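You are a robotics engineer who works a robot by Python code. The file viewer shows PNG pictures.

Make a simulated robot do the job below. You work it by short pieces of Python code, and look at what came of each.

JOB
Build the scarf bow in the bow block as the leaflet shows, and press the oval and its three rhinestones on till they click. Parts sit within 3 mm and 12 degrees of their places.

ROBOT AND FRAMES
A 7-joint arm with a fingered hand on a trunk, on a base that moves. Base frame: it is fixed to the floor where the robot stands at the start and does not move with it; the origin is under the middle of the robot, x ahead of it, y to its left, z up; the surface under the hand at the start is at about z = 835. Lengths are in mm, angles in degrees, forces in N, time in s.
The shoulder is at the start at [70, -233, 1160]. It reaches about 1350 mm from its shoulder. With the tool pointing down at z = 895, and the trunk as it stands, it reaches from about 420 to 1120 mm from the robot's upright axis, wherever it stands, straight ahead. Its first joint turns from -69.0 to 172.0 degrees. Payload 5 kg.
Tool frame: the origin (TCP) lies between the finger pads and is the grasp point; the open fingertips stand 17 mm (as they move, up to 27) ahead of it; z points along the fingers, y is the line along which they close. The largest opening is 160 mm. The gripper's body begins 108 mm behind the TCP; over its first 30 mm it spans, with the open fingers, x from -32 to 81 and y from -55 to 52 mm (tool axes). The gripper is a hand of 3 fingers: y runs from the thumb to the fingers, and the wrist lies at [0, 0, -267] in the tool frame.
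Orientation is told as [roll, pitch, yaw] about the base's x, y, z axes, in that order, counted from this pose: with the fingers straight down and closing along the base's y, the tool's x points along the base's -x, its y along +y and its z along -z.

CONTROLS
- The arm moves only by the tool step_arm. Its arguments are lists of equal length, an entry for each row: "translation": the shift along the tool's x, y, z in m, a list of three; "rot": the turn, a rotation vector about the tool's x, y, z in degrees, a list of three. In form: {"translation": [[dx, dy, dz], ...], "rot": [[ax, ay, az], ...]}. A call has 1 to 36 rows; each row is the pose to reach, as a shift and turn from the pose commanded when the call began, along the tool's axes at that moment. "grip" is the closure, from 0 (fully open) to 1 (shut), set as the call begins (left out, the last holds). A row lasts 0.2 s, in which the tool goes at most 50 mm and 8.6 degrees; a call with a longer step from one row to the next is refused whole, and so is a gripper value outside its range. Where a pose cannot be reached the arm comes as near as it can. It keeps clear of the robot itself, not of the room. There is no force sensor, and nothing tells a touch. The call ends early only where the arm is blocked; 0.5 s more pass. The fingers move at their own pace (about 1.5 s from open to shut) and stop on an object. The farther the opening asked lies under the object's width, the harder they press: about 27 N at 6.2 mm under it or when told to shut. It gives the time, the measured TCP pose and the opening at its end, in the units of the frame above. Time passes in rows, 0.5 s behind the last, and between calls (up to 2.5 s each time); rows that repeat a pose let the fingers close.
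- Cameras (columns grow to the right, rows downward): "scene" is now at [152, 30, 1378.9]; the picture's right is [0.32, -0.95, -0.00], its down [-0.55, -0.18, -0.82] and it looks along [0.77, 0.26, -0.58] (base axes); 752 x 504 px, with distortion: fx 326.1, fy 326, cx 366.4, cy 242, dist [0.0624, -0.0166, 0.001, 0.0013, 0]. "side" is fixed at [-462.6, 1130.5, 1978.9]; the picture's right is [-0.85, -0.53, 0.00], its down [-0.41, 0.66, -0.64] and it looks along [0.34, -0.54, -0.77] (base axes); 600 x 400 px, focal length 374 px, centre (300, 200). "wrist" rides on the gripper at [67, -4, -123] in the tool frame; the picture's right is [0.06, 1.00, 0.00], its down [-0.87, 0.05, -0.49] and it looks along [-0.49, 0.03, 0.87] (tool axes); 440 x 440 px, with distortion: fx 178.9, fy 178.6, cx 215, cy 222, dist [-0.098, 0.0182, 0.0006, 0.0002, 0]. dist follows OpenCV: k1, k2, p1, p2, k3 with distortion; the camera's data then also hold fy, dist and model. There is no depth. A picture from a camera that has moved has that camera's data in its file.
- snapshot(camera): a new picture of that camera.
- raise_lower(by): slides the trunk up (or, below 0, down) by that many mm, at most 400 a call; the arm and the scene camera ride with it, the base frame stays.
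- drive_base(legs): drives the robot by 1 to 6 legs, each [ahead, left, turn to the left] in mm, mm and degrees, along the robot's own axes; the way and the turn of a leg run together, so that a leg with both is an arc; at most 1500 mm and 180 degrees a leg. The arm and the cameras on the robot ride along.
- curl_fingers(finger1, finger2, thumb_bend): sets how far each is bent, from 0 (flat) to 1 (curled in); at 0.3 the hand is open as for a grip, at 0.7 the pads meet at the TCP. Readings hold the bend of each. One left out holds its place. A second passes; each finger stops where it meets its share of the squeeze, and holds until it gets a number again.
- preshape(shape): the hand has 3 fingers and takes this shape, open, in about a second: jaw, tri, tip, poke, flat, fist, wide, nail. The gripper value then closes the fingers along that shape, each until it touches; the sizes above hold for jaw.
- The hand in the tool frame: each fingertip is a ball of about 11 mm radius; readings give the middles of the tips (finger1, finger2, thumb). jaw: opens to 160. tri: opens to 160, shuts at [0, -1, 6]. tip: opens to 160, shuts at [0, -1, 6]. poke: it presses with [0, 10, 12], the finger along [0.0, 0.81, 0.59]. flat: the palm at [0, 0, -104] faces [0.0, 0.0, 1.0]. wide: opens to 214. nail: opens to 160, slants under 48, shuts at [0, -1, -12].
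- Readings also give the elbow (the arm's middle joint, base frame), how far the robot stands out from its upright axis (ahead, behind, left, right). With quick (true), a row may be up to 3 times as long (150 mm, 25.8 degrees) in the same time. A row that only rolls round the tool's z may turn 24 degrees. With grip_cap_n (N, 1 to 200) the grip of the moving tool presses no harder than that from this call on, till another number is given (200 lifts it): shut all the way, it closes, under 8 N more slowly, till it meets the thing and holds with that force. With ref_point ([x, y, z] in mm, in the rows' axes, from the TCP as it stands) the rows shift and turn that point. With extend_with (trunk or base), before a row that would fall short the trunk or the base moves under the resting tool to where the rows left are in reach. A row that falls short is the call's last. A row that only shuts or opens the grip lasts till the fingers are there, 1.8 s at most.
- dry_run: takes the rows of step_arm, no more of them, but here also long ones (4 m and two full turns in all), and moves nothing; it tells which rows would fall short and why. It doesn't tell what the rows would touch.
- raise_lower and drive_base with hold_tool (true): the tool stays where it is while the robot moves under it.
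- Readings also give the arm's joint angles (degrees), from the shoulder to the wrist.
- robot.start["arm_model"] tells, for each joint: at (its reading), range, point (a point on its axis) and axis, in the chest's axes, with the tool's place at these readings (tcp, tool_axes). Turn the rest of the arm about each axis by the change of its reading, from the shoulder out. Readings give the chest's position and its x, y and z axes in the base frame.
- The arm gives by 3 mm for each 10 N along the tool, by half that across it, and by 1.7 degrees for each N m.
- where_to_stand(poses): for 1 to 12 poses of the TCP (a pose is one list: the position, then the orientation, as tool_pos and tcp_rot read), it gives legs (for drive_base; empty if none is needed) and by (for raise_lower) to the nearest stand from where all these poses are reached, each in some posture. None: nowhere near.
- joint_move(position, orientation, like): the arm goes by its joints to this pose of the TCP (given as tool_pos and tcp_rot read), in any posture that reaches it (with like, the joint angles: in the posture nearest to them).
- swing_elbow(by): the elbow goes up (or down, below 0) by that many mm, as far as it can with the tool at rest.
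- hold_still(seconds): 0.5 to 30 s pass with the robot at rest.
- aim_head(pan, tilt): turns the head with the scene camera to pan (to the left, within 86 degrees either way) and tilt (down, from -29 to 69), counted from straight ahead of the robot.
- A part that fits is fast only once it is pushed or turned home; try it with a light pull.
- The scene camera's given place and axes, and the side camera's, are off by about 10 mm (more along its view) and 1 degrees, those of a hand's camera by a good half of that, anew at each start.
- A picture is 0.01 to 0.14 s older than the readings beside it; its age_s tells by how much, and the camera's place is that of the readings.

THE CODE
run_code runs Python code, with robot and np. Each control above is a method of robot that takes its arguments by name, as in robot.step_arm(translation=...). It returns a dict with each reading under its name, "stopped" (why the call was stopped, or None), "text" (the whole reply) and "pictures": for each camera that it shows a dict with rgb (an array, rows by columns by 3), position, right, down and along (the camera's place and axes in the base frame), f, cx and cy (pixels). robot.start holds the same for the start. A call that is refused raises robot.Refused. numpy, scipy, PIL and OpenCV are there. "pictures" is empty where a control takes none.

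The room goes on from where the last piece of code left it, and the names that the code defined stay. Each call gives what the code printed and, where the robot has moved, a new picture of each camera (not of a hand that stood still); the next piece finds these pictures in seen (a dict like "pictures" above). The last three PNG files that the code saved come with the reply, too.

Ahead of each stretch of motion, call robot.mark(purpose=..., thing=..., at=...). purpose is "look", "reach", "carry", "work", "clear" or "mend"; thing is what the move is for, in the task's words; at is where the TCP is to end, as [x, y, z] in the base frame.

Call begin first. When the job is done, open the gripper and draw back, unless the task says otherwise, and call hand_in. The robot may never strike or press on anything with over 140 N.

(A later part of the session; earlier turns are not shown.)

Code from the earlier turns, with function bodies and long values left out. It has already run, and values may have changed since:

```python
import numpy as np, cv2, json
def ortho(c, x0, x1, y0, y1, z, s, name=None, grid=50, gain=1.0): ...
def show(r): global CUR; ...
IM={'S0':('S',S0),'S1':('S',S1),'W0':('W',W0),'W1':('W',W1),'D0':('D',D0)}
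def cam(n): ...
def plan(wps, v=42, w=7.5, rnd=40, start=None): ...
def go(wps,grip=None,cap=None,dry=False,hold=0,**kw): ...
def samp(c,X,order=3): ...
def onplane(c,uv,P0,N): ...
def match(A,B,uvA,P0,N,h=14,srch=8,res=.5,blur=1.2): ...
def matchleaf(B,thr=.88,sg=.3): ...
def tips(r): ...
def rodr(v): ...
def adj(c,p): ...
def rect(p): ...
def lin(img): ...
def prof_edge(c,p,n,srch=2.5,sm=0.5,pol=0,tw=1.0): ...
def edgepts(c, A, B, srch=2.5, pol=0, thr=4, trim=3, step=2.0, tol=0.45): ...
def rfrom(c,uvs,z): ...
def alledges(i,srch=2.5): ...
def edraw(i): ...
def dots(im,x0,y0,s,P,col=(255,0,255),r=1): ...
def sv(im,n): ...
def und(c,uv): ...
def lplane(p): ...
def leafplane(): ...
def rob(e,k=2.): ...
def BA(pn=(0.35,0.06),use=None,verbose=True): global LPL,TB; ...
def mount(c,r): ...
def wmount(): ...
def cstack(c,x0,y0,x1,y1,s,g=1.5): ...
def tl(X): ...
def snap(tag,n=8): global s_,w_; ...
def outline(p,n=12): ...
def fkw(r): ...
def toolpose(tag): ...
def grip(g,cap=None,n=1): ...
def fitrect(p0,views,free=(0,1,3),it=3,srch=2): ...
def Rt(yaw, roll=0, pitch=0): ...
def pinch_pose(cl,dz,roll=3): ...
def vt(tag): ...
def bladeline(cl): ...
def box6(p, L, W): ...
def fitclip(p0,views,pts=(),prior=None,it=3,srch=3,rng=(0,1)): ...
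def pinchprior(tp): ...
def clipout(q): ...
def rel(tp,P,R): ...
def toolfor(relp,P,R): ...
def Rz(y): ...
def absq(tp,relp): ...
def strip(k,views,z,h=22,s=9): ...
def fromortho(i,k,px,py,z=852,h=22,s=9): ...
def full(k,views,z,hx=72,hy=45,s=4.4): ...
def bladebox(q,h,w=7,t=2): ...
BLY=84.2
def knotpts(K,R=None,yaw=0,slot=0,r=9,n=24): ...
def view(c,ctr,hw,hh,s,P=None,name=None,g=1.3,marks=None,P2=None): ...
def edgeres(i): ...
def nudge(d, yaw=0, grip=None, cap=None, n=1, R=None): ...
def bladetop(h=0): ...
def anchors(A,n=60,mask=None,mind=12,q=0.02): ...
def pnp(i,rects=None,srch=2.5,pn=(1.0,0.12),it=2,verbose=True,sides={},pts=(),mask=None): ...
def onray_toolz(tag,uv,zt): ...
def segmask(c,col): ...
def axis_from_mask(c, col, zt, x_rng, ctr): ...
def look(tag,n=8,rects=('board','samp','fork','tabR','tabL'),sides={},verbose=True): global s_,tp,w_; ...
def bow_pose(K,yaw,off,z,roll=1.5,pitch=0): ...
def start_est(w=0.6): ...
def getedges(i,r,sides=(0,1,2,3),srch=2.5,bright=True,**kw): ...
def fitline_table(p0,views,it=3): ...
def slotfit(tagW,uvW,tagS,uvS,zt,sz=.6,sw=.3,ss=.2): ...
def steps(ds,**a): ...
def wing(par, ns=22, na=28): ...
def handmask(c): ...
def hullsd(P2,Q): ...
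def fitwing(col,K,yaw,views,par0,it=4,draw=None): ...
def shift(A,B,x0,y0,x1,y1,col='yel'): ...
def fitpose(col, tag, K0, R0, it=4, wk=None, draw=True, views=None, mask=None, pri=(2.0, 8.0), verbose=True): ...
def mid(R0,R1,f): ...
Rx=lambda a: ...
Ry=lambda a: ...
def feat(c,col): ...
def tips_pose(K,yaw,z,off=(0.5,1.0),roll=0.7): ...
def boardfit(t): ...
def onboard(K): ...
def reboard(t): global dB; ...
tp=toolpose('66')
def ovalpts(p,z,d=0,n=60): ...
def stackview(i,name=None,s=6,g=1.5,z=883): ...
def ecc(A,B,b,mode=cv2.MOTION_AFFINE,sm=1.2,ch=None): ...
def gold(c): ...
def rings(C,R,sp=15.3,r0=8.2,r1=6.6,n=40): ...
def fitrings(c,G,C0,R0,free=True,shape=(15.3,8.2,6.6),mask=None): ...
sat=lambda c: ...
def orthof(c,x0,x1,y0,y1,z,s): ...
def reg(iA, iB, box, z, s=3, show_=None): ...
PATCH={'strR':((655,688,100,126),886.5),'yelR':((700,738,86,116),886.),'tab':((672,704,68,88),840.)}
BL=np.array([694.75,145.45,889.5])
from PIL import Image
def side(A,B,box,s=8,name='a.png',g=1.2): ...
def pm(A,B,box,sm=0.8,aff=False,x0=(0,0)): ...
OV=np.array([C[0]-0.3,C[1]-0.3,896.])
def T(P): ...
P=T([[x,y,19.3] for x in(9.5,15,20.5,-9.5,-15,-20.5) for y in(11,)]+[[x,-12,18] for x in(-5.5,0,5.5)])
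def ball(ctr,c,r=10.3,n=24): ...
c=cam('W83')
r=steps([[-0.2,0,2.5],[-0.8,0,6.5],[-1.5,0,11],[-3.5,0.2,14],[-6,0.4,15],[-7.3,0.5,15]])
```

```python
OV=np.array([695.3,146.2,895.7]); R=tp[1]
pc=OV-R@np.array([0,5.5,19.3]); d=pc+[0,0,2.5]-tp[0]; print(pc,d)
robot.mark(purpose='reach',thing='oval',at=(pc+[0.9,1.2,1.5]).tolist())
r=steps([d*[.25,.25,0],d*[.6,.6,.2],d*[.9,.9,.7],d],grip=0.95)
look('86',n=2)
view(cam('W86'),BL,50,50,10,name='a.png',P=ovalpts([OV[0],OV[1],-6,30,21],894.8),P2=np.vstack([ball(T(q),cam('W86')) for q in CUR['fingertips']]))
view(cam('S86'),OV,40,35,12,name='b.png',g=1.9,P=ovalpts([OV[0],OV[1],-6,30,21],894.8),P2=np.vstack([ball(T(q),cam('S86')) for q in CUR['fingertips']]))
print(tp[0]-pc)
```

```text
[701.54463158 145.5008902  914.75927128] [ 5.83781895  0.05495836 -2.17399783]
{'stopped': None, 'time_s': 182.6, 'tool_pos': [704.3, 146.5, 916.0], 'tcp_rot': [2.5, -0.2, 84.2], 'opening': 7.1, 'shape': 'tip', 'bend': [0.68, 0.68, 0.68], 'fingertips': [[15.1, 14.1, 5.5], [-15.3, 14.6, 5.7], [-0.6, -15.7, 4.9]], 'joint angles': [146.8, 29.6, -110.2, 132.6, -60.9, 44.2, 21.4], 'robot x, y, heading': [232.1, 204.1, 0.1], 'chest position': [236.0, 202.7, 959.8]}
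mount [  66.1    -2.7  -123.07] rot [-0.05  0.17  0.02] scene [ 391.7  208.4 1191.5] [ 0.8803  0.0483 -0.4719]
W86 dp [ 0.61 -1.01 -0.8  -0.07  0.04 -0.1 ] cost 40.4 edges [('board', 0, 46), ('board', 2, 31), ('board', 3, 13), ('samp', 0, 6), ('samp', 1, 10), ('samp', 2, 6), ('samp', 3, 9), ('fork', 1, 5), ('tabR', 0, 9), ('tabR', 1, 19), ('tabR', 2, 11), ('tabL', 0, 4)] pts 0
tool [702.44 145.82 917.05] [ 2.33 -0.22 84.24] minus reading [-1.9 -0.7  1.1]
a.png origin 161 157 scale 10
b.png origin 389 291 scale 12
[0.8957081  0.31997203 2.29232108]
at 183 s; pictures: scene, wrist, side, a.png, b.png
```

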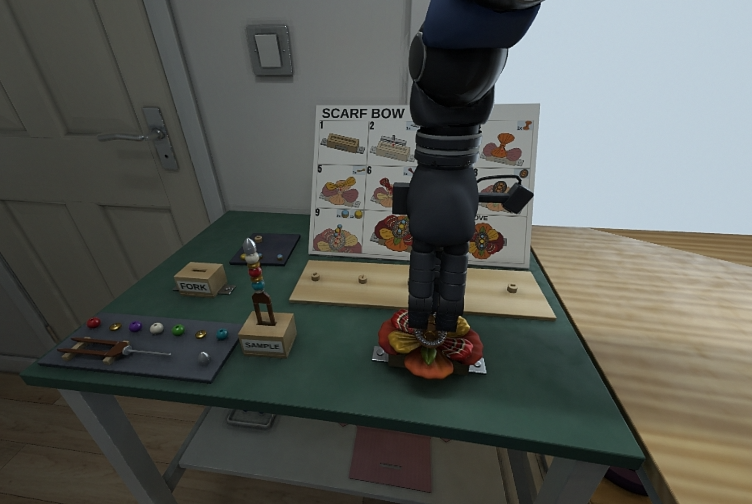

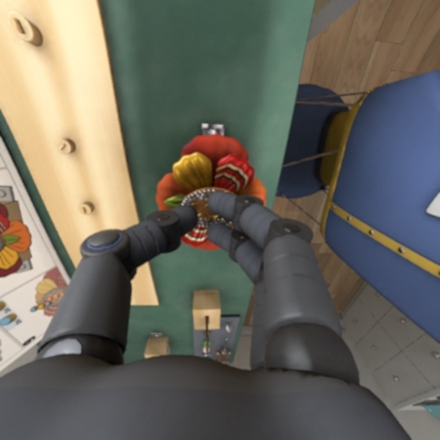

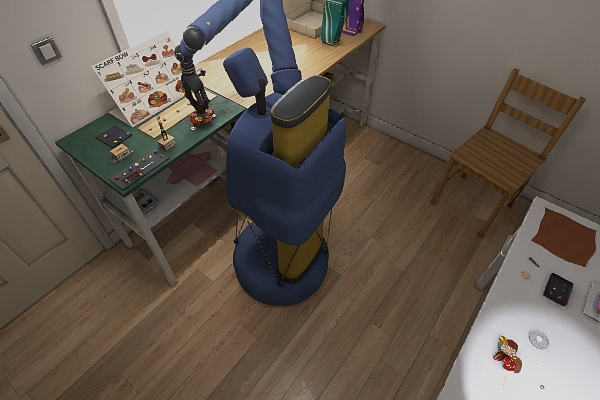

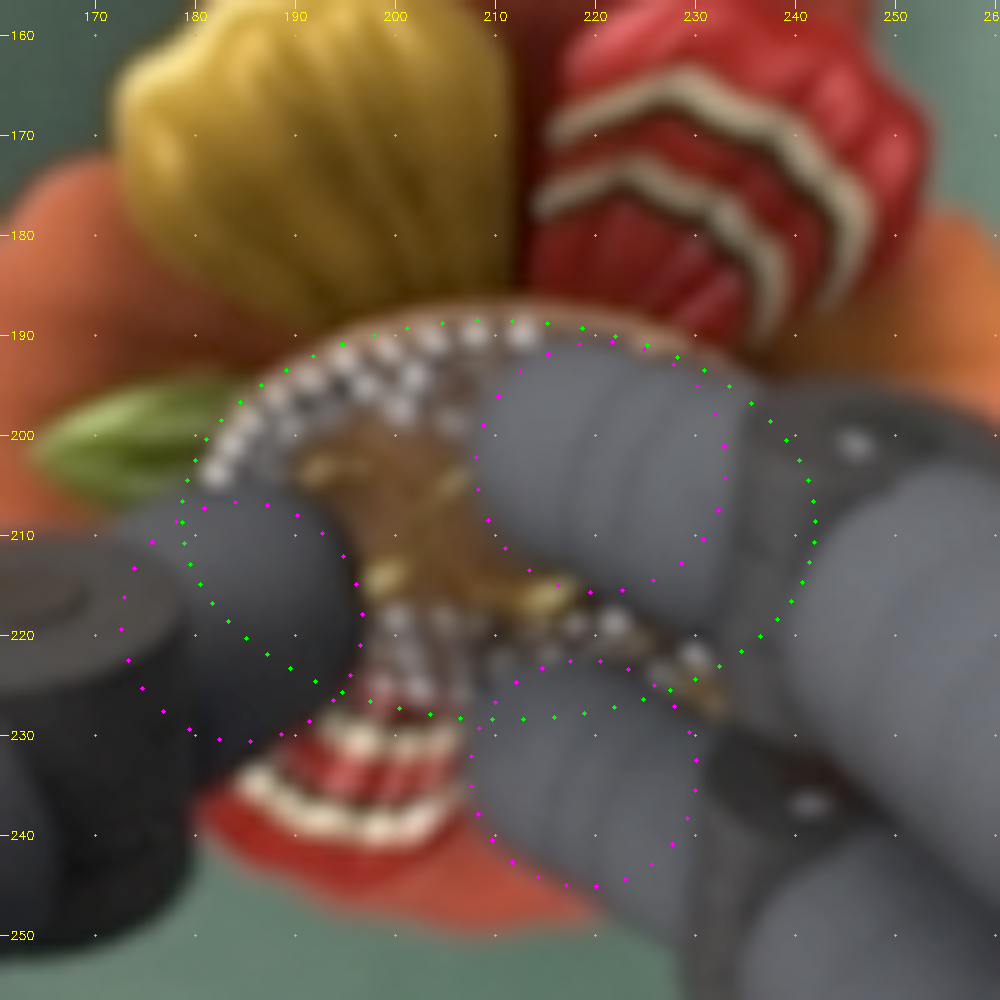

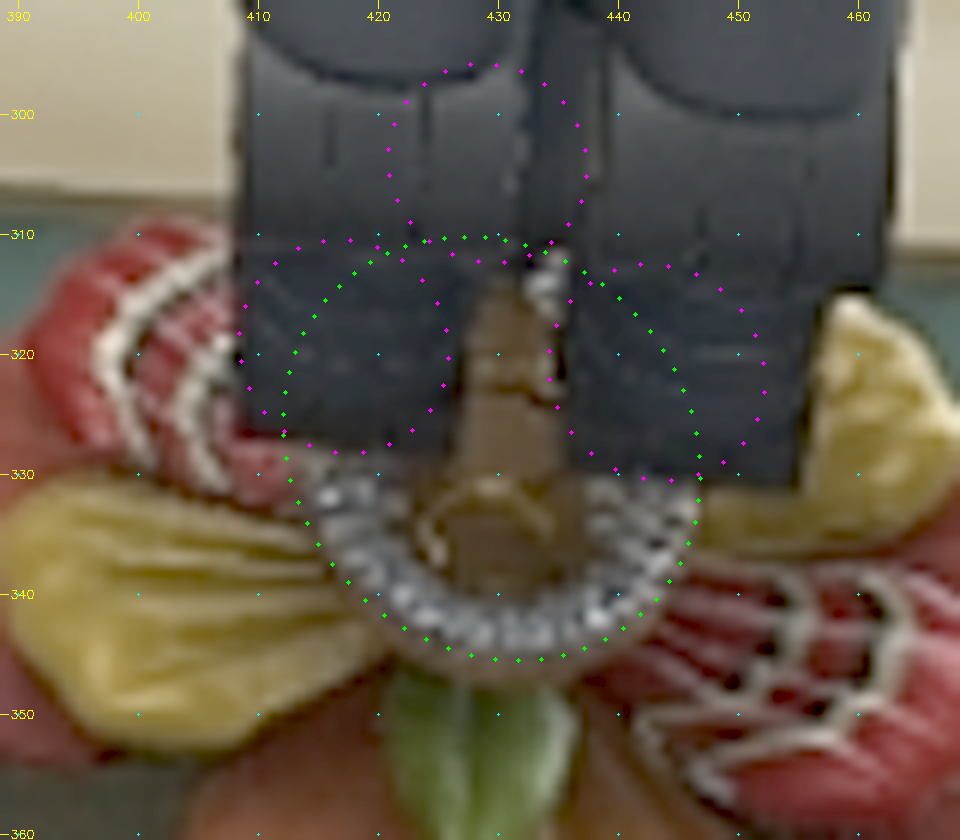

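```python
robot.mark(purpose='work',thing='oval',at=[702.5,146.5,910])
r=steps([[-0.8,0,-0.8],[-1.3,0,-2.5],[-1.5,0,-4.5],[-1.7,0,-7],[-1.9,0,-9.5],[-2.0,0,-12]])
look('87',n=2)
side(IM['S86'][1]['rgb'],IM['S87'][1]['rgb'],(370,295,495,385),6,'b.png',1.6)
side(IM['W86'][1]['rgb'],IM['W87'][1]['rgb'],(140,125,280,270),5,'a.png')
```

```text
{'stopped': None, 'time_s': 184.3, 'tool_pos': [703.1, 147.7, 910.2], 'tcp_rot': [2.2, -0.3, 84.1], 'opening': 9.0, 'shape': 'tip', 'bend': [0.69, 0.69, 0.68], 'fingertips': [[15.2, 13.2, 4.5], [-14.8, 12.6, 6.0], [-0.5, -16.6, 4.9]], 'joint angles': [146.3, 29.6, -110.1, 133.2, -60.8, 43.2, 22.0], 'robot x, y, heading': [232.2, 204.1, 0.1], 'chest position': [235.9, 203.5, 959.5]}
mount [  66.92   -3.98 -122.9 ] rot [-0.23  0.21  0.08] scene [ 391.   208.4 1191.8] [ 0.8806  0.0483 -0.4713]
W87 dp [ 0.94 -0.5  -1.05 -0.13  0.11 -0.03] cost 16.9 edges [('board', 0, 47), ('board', 2, 30), ('board', 3, 13), ('samp', 0, 6), ('samp', 1, 11), ('samp', 2, 6), ('samp', 3, 9), ('tabR', 0, 12), ('tabR', 1, 20), ('tabR', 2, 13)] pts 0
tool [702.05 146.17 911.38] [ 2.05 -0.22 84.14] minus reading [-1.1 -1.5  1.2]
at 184 s; pictures: scene, wrist, side, b.png, a.png
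```

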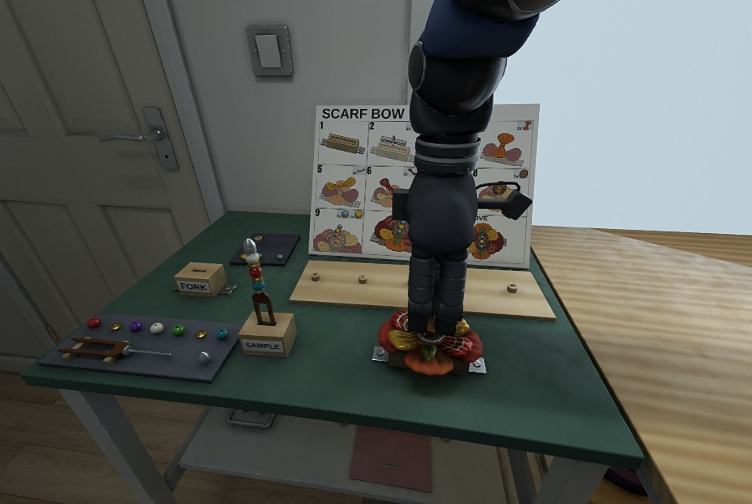

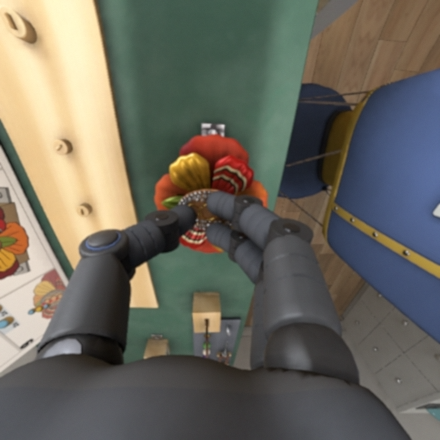

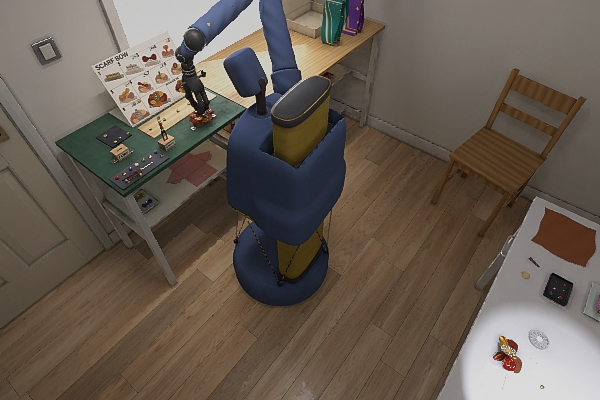

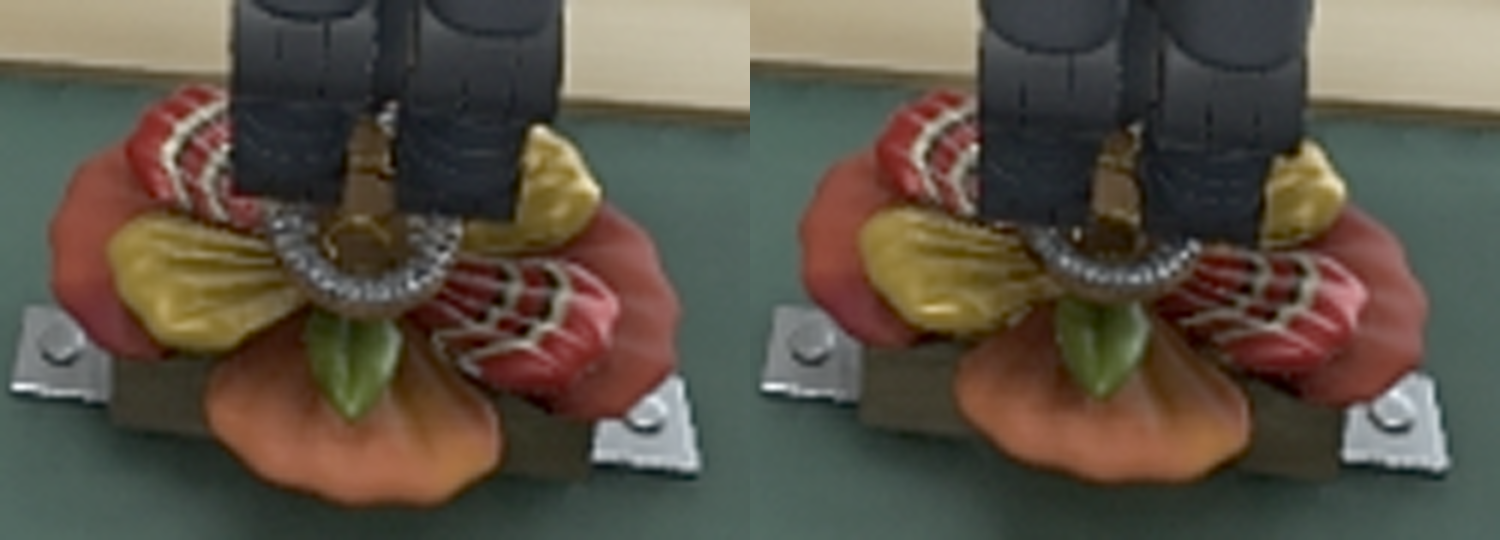

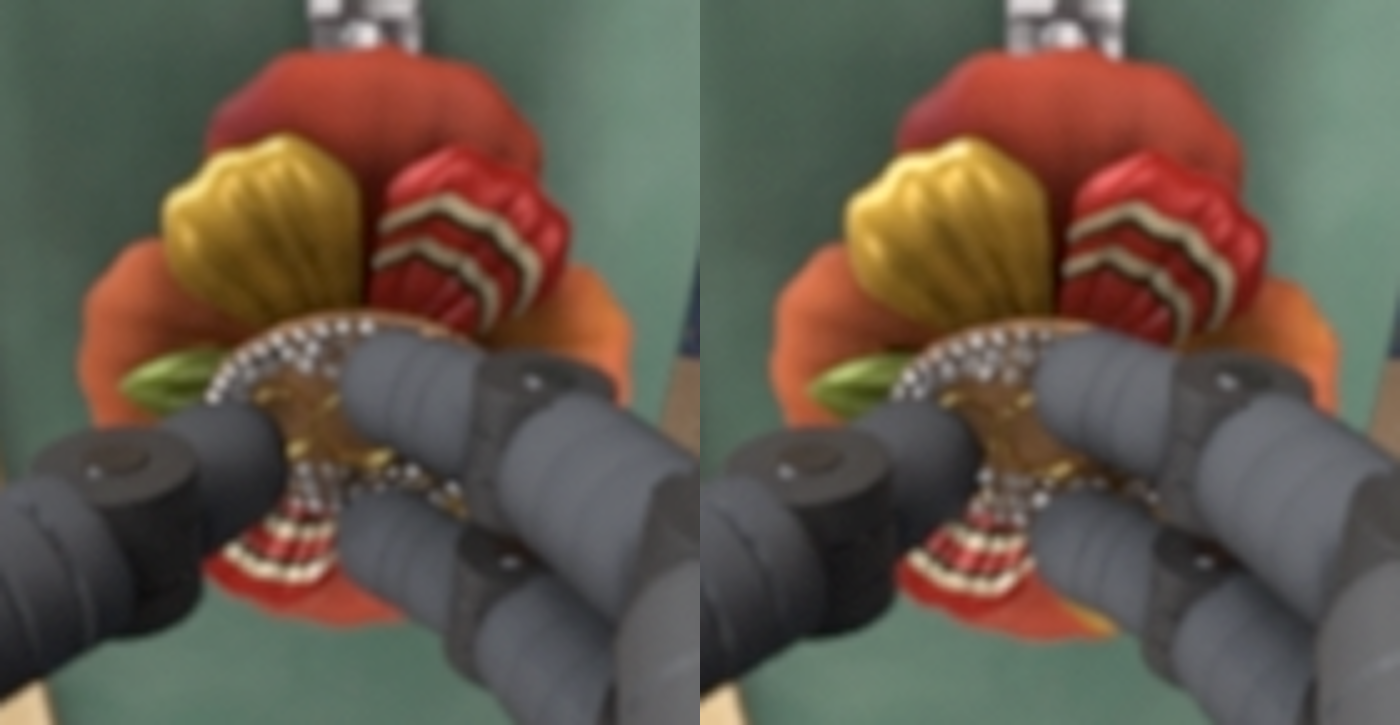

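```python
r=steps([[-1.2,0,-0.5],[-2.4,0,-1.8],[-3.2,0,-3.2],[-3.2,0,-4.0]])
look('88',n=2)
side(IM['S86'][1]['rgb'],IM['S88'][1]['rgb'],(370,295,495,385),6,'b.png',1.6)
side(IM['W86'][1]['rgb'],IM['W88'][1]['rgb'],(140,125,280,270),5,'a.png')
```

```text
{'stopped': None, 'time_s': 185.6, 'tool_pos': [701.2, 147.7, 909.2], 'tcp_rot': [1.6, -0.2, 83.9], 'opening': 10.0, 'shape': 'tip', 'bend': [0.69, 0.68, 0.67], 'fingertips': [[15.1, 13.1, 5.5], [-15.3, 14.2, 5.9], [-0.5, -16.6, 4.9]], 'joint angles': [146.4, 29.5, -109.7, 133.5, -61.0, 42.8, 22.5], 'robot x, y, heading': [232.2, 204.1, 0.1], 'chest position': [235.9, 203.4, 959.5]}
mount [  67.36   -4.89 -124.02] rot [-0.11 -0.01  0.16] scene [ 391.   208.4 1191.8] [ 0.8806  0.0483 -0.4713]
W88 dp [ 1.08 -0.29 -0.53 -0.08 -0.03 -0.08] cost 29.6 edges [('board', 0, 47), ('board', 2, 30), ('board', 3, 13), ('samp', 0, 6), ('samp', 1, 11), ('samp', 2, 6), ('samp', 3, 9), ('tabR', 0, 12), ('tabR', 1, 20), ('tabR', 2, 12), ('tabL', 0, 4), ('tabL', 3, 4)] pts 0
tool [700.7  146.22 911.21] [ 1.46 -0.18 84.1 ] minus reading [-0.5 -1.5  2. ]
at 186 s; pictures: scene, wrist, side, b.png, a.png
```

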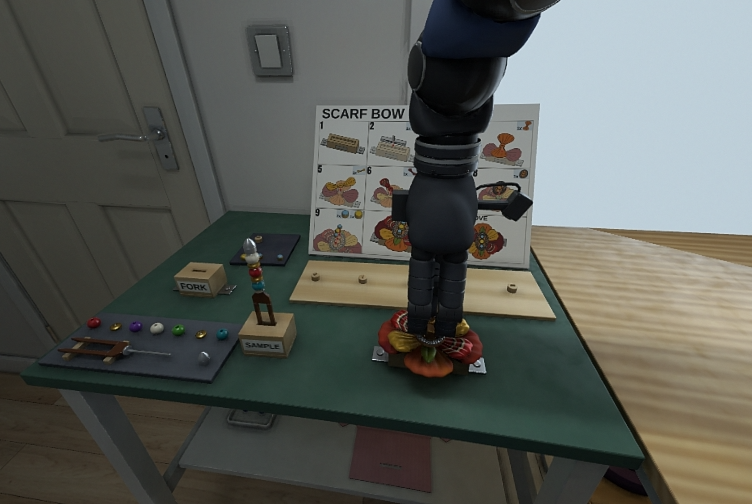

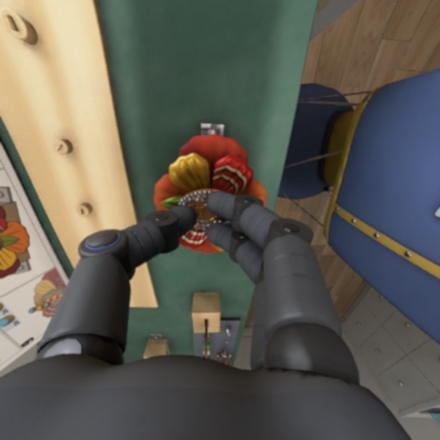

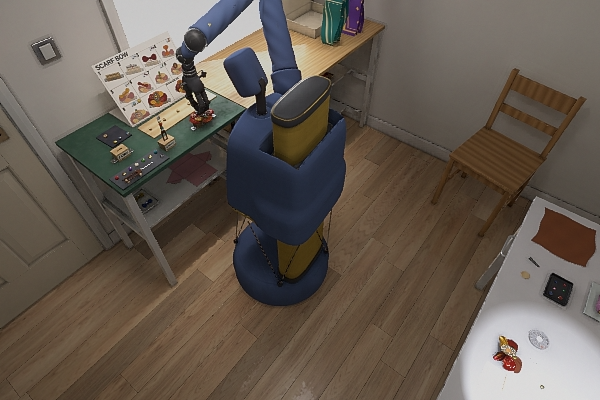

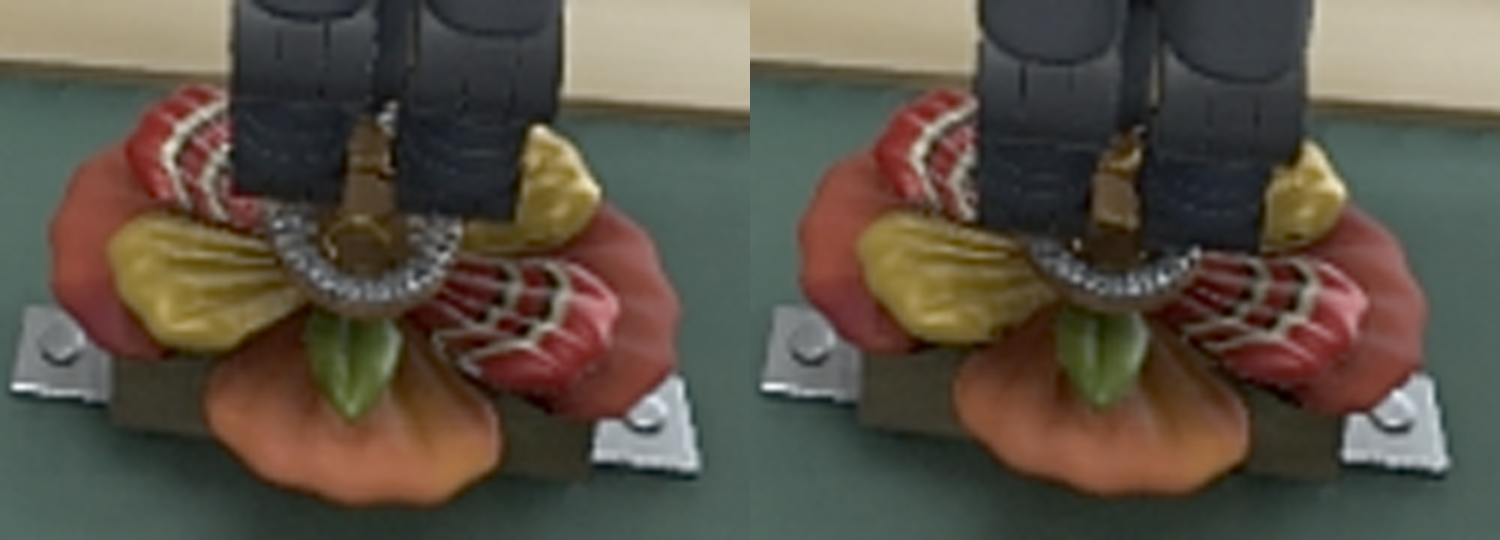

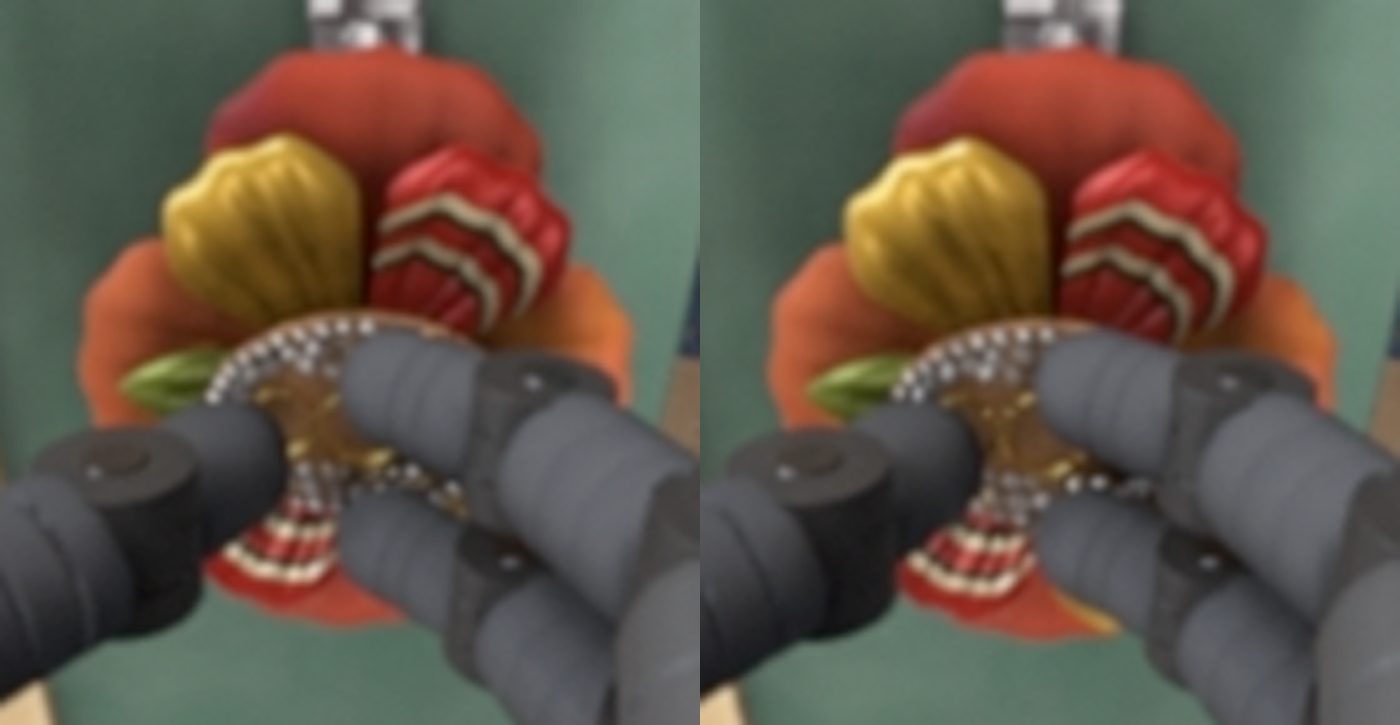

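```python
robot.mark(purpose='clear',thing='oval',at=[698.5,147.5,921])
r=steps([[0.6,0,3],[1.4,0,7.5],[2.0,0,12.5],[2.0,0,17]])
r=steps([[-0.3,0,2.5],[-0.6,0,4],[-0.8,0,4.5],[-0.8,0,4.5]],grip=0.56)
look('89',n=3)
side(IM['S86'][1]['rgb'],IM['S89'][1]['rgb'],(370,295,495,385),6,'b.png',1.6)
view(cam('W89'),BL,50,50,10,name='a.png',P=ovalpts([OV[0],OV[1],-6,30,21],894.8))
view(cam('S89'),OV,40,35,12,name='c.png',g=1.9,P=ovalpts([OV[0],OV[1],-6,30,21],894.8))
```

```text
{'stopped': None, 'time_s': 186.9, 'tool_pos': [701.1, 146.2, 918.0], 'tcp_rot': [2.5, -0.2, 84.1], 'opening': 7.3, 'shape': 'tip', 'bend': [0.68, 0.68, 0.68], 'fingertips': [[15.1, 14.9, 5.9], [-13.9, 15.4, 7.2], [-0.2, -15.5, 5.2]], 'joint angles': [146.7, 29.9, -109.4, 132.9, -61.4, 44.4, 21.7], 'robot x, y, heading': [232.1, 204.1, 0.1], 'chest position': [236.3, 203.5, 959.2]}
{'stopped': None, 'time_s': 188.1, 'tool_pos': [699.3, 146.7, 923.1], 'tcp_rot': [2.5, -0.2, 84.2], 'opening': 69.7, 'shape': 'tip', 'bend': [0.53, 0.52, 0.53], 'fingertips': [[15.0, 44.5, 6.4], [-14.5, 46.4, 7.6], [0.1, -46.5, 4.8]], 'joint angles': [147.0, 30.0, -109.1, 132.7, -61.7, 45.1, 21.6], 'robot x, y, heading': [232.2, 204.1, 0.1], 'chest position': [236.4, 203.5, 959.3]}
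mount [  65.81   -3.43 -124.1 ] rot [-0.1   0.15  0.04] scene [ 391.5  208.5 1191.6] [ 0.8804  0.0483 -0.4717]
W89 dp [ 0.9  -1.47 -0.82 -0.06  0.07 -0.01] cost 27.4 edges [('board', 0, 48), ('board', 2, 24), ('board', 3, 20), ('samp', 0, 6), ('samp', 1, 10), ('samp', 2, 6), ('samp', 3, 9), ('fork', 1, 7), ('tabR', 0, 11), ('tabR', 1, 18), ('tabR', 2, 11), ('tabL', 0, 8)] pts 0
tool [697.8  145.7  924.89] [ 2.4  -0.16 84.21] minus reading [-1.5 -1.   1.8]
a.png origin 156 154 scale 10
c.png origin 389 291 scale 12
at 188 s; pictures: scene, wrist, side, b.png, a.png, c.png
```

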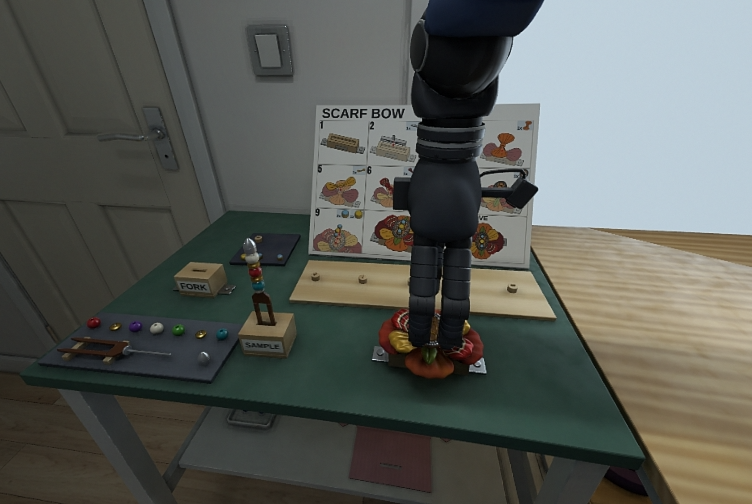

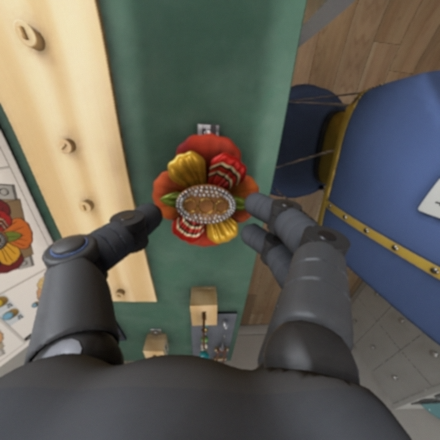

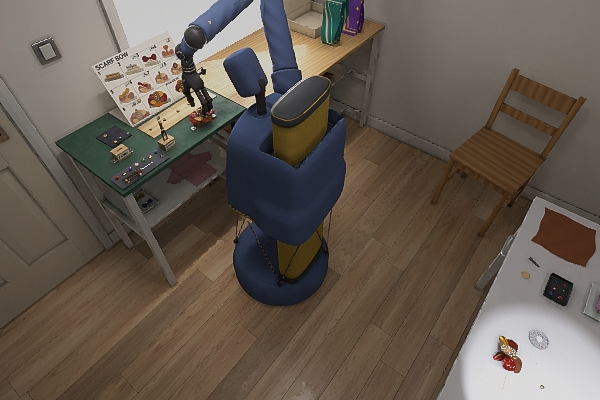

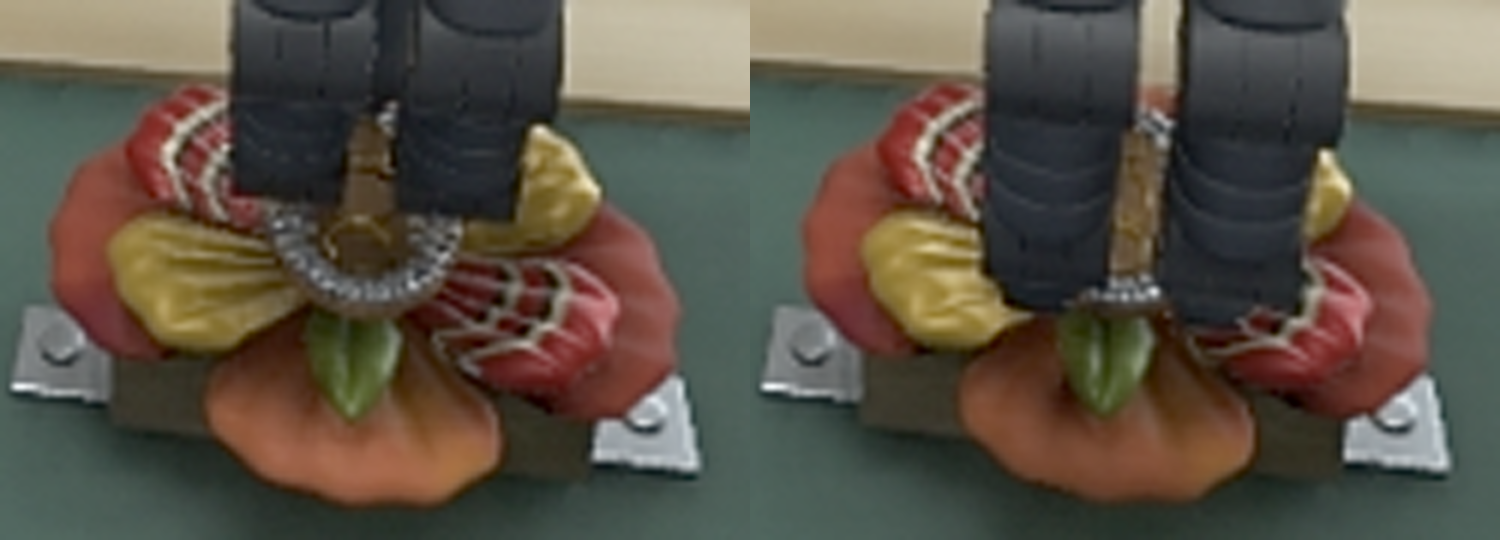

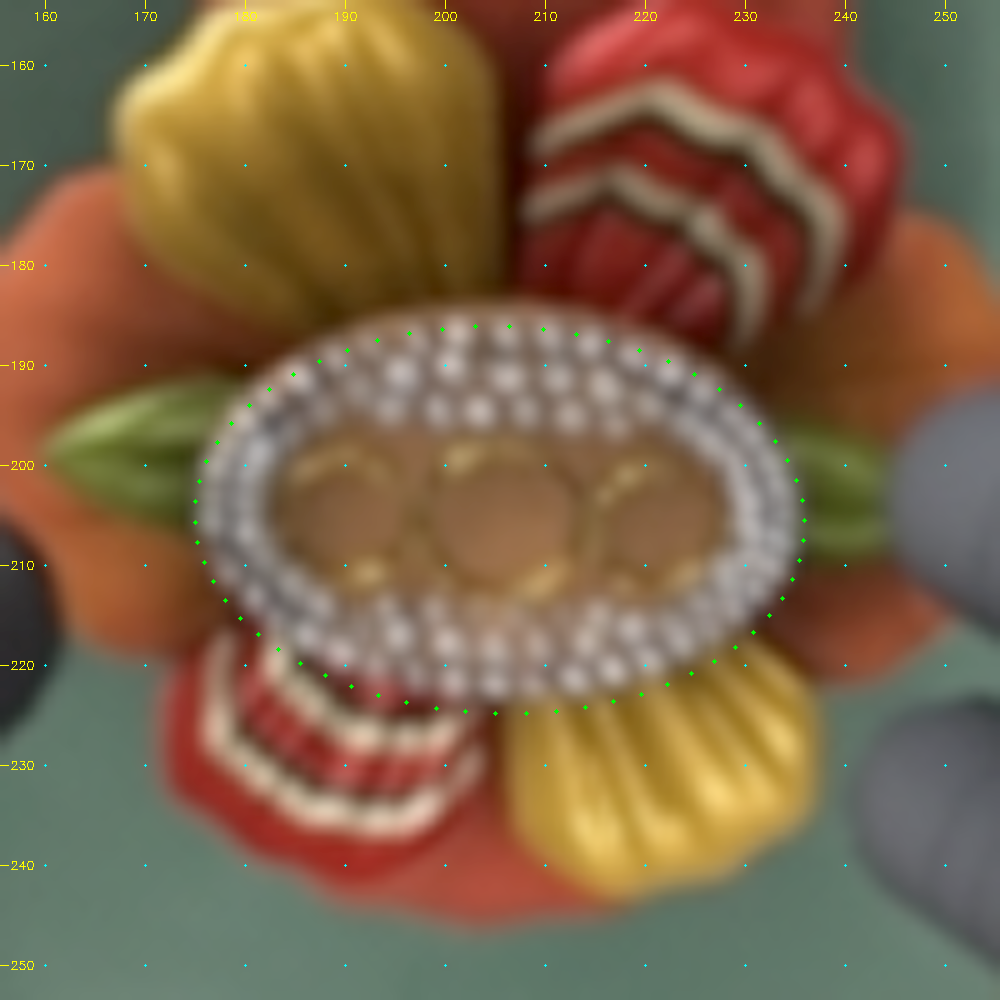

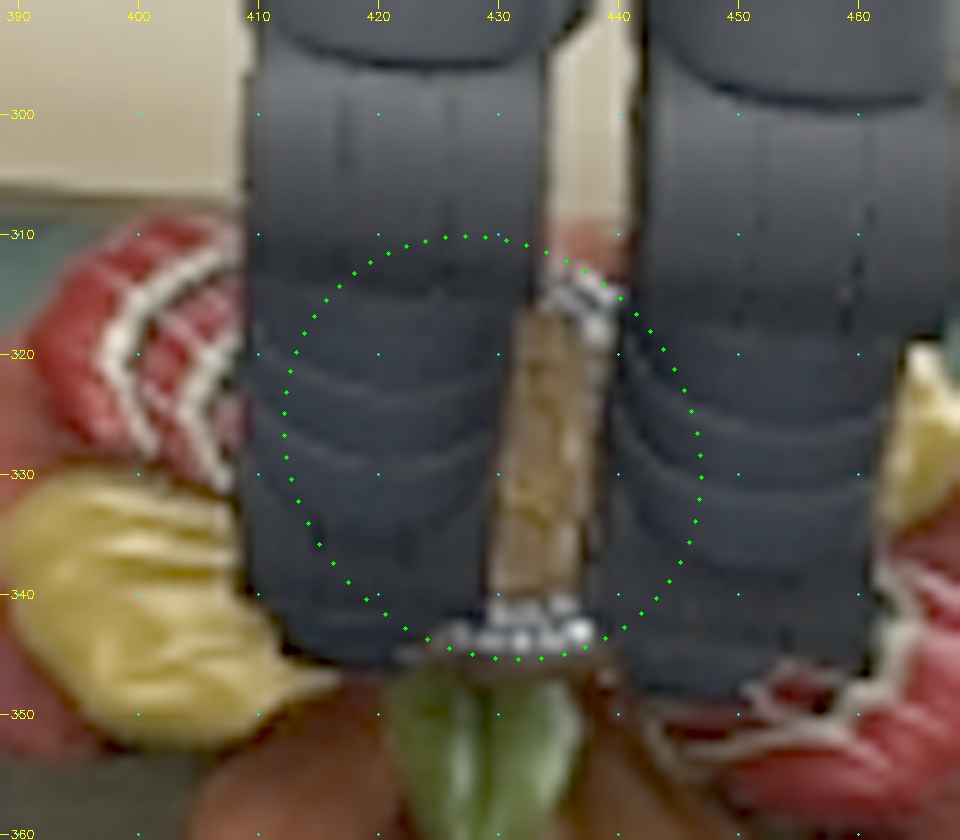

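```python
for tg in ('81','89'):
    c=cam('W'+tg); G=gold(IM['W'+tg][1])
    for z in (894,896):
        C,Rr,sh,sc=fitrings(c,G,np.array([BL[0]+.5,BL[1],z]),Rz(BLY-90),free=False,shape=(15,7.9,6.45)); print(tg,z,np.round(C,2),np.round(np.degrees(np.arctan2(Rr[1,0],Rr[0,0])),1),round(sc,3))
print(PATCH)
def orth(tg,box,z,s=4):
    im=ortho(cam(tg),box[0],box[1],box[2],box[3],z,s,None,0,1.0); return {'f32':im.astype(np.float32)}
for nm,box,z in (('oval',(672,718,130,162),895),('yel-',(700,735,92,122),889),('str-',(655,685,100,130),889),('yel+',(660,690,168,196),889),('str+',(706,736,162,190),889),('leaf',(724,742,130,152),885.5),('org',(735,760,118,145),879),('red',(672,704,76,95),879),('bolt',(672,705,55,76),841)):
    p,f=pm(orth('W81',box,z),orth('W89',box,z),(10,10,int((box[3]-box[2])*4)-10,int((box[1]-box[0])*4)-10),sm=2.5); print(nm,'dx %.2f dy %.2f'%(-p[1]/4,-p[0]/4),f)
```

```text
81 894 [696.28 147.46 894.  ] -5.9 0.218
81 896 [696.06 146.6  896.  ] -6.0 0.215
89 894 [695.2  146.08 894.  ] -5.9 0.224
89 896 [695.1  145.17 896.  ] -5.3 0.22
{'strR': ((655, 688, 100, 126), 886.5), 'yelR': ((700, 738, 86, 116), 886.0), 'tab': ((672, 704, 68, 88), 840.0)}
oval dx -0.14 dy -1.20 0.0931
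yel- dx 0.78 dy -0.07 0.055
str- dx 0.11 dy -0.41 0.0673
yel+ dx -0.86 dy -0.98 0.0598
str+ dx 0.04 dy -0.27 0.0597
leaf dx -0.75 dy -0.03 0.0802
org dx -0.16 dy -0.01 0.0488
red dx 1.23 dy -0.54 0.0561
bolt dx -0.05 dy 0.07 0.0353
at 188 s; pictures: none, as the robot has not moved
```

```python
OV=np.array([695.15,145.6,895.0])
s=8; im=ortho(cam('W89'),635,755,85,205,887.5,s,None,0,1.25)
px=lambda P:(int(round((205-P[1])*s)),int(round((755-P[0])*s)))
for P in ovalpts([OV[0],OV[1],-5.8,30,21],0): cv2.circle(im,px(P),2,(0,255,0),-1)
for P in ovalpts([OV[0],OV[1],-5.8,30,21],0,10.3): cv2.circle(im,px(P),1,(0,255,255),-1)
for lat,lon in((14,37),(-14,37),(15,-36),(-15,-36)):
    P=OV+Rz(-5.8)@[lon,lat,0]; cv2.circle(im,px(P),int(7.6*s),(255,0,255),1); cv2.circle(im,px(P),int(10.3*s),(255,255,255),1)
Image.fromarray(im).save('a.png')
im=ortho(cam('W72'),635,755,85,205,887.5,s,None,0,1.25)
for P in ovalpts([OV[0],OV[1],-5.8,30,21],0): cv2.circle(im,px(P),2,(0,255,0),-1)
for lat,lon in((14,37),(-14,37),(15,-36),(-15,-36)):
    P=OV+Rz(-5.8)@[lon,lat,0]; cv2.circle(im,px(P),int(7.6*s),(255,0,255),1); cv2.circle(im,px(P),int(10.3*s),(255,255,255),1)
Image.fromarray(im).save('b.png')
```

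```text
at 188 s; pictures: a.png, b.png
```

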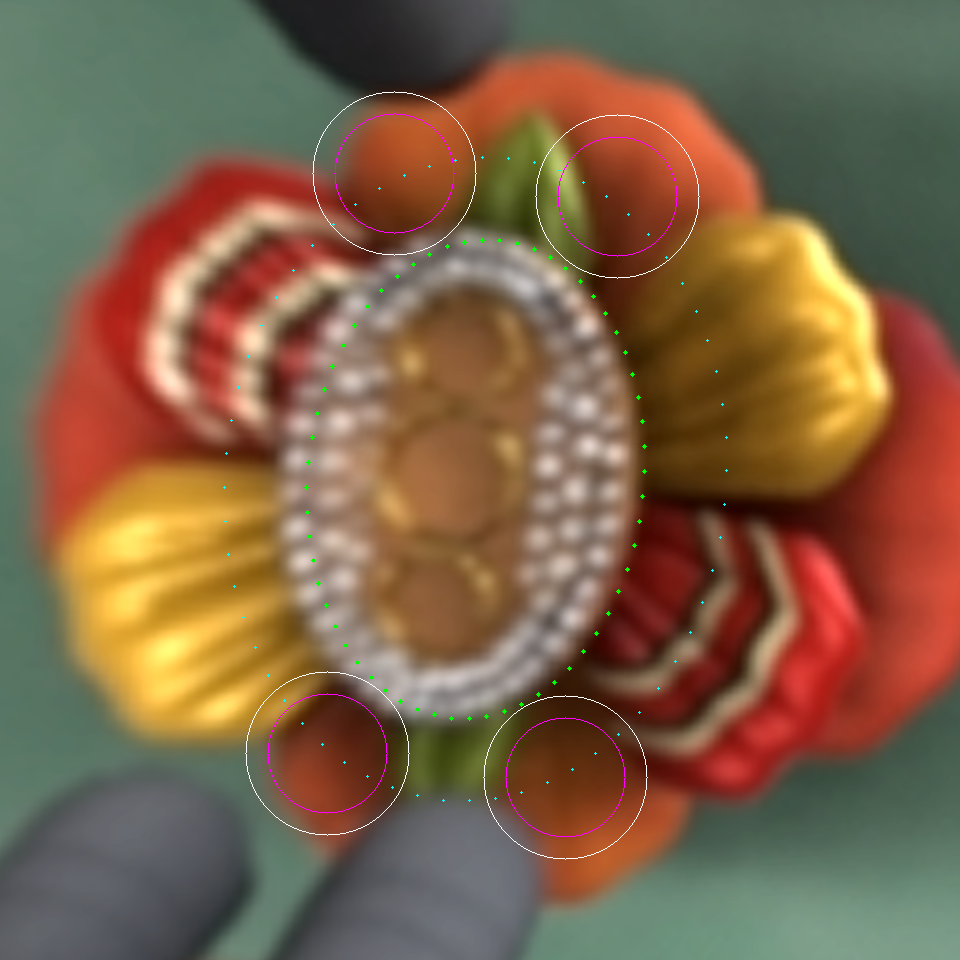

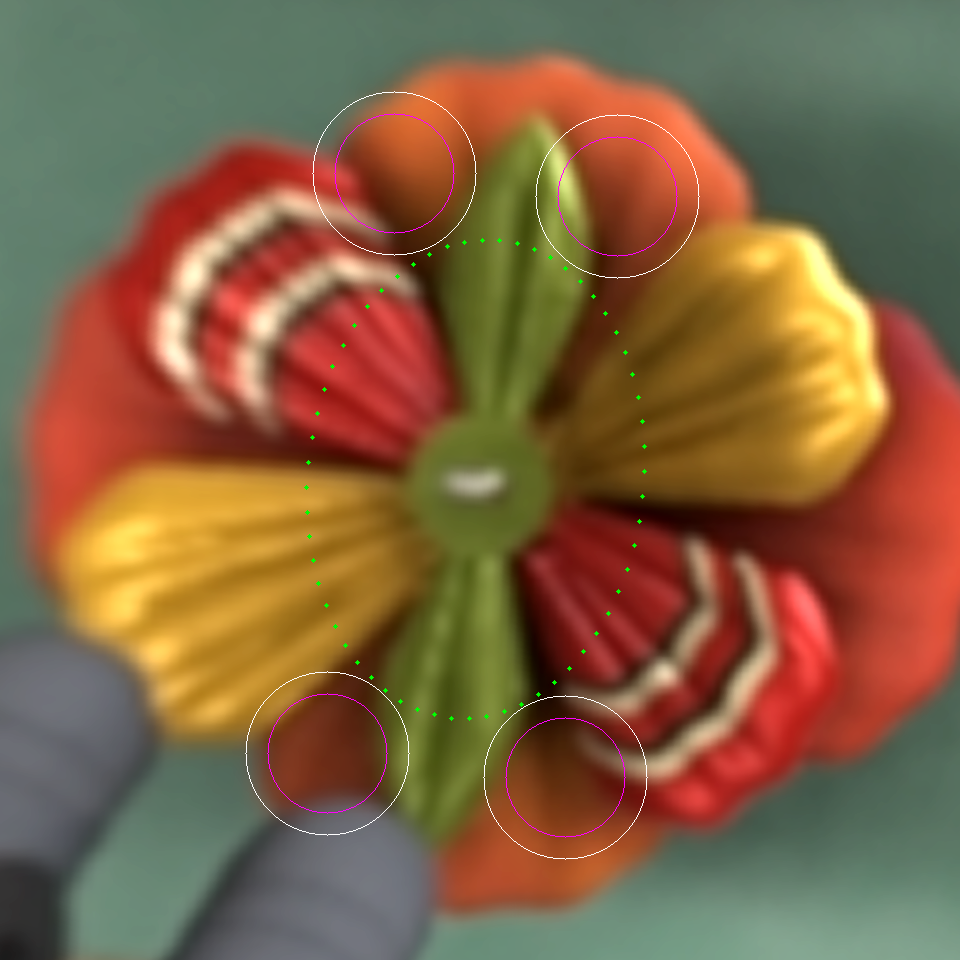

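```python
Rp=Rt(94.2,1.2,0); pp=OV+Rz(-5.8)@[0.8,7.2,0]; pp[2]=900.5; pp[:2]-= (Rp@[0,0,5.5])[:2]
robot.mark(purpose='reach',thing='oval',at=(pp+[1,1.2,-1.3]).tolist())
r=go([(pp+[0,0,19],Rp),(pp+[0,0,11],Rp)],start=tp,v=9,w=5,rnd=4,grip=0.585)
look('90',n=3)
print(tp[0]-pp)
c=cam('W90'); im=ortho(c,635,755,85,205,887.5,s,None,0,1.25)
for q in CUR['fingertips']:
    P=T(q); cv2.circle(im,px(P),int(7.6*s),(255,0,255),1); cv2.circle(im,px(P),int(10.3*s),(255,255,255),1); print(np.round(Rz(5.8)@(P-OV),1))
for P in ovalpts([OV[0],OV[1],-5.8,30,21],0): cv2.circle(im,px(P),2,(0,255,0),-1)
Image.fromarray(im).save('a.png')
C,Rr,sh,sc=fitrings(c,gold(IM['W90'][1]),OV,Rz(-5.8),free=False,shape=(15,7.9,6.45)); print(C,sc)
```

```text
6 rows
{'stopped': None, 'time_s': 189.6, 'tool_pos': [698.5, 155.5, 909.6], 'tcp_rot': [1.2, 0.0, 94.1], 'opening': 66.8, 'shape': 'tip', 'bend': [0.53, 0.54, 0.53], 'fingertips': [[15.5, 43.6, 5.8], [-15.6, 42.4, 5.0], [0.5, -45.8, 5.3]], 'joint angles': [146.6, 28.6, -109.4, 133.8, -60.3, 42.6, 13.8], 'robot x, y, heading': [232.1, 204.1, 0.1], 'chest position': [236.4, 203.6, 959.0]}
mount [  68.88   -3.03 -122.19] rot [-0.    0.11  0.02] scene [ 391.5  208.6 1191.3] [ 0.8804  0.0483 -0.4718]
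W90 dp [ 0.44 -0.12 -0.37 -0.06  0.04 -0.08] cost 27.8 edges [('board', 0, 44), ('board', 2, 28), ('board', 3, 10), ('samp', 0, 7), ('samp', 1, 11), ('samp', 2, 7), ('samp', 3, 9), ('fork', 1, 4), ('tabR', 0, 10), ('tabR', 1, 20), ('tabR', 2, 10), ('tabL', 2, 5)] pts 0
tool [697.16 152.85 909.86] [ 1.100e+00 -7.000e-02  9.415e+01] minus reading [-1.3 -2.7  0.3]
[0.37362905 0.15562445 9.35582147]
[-39.1 -15.4   9.9]
[-43.3  15.4  10.7]
[46.4 14.8  8.7]
[697.10928723 146.45947624 895.        ] 0.17257918417453766
at 190 s; pictures: scene, wrist, side, a.png
```

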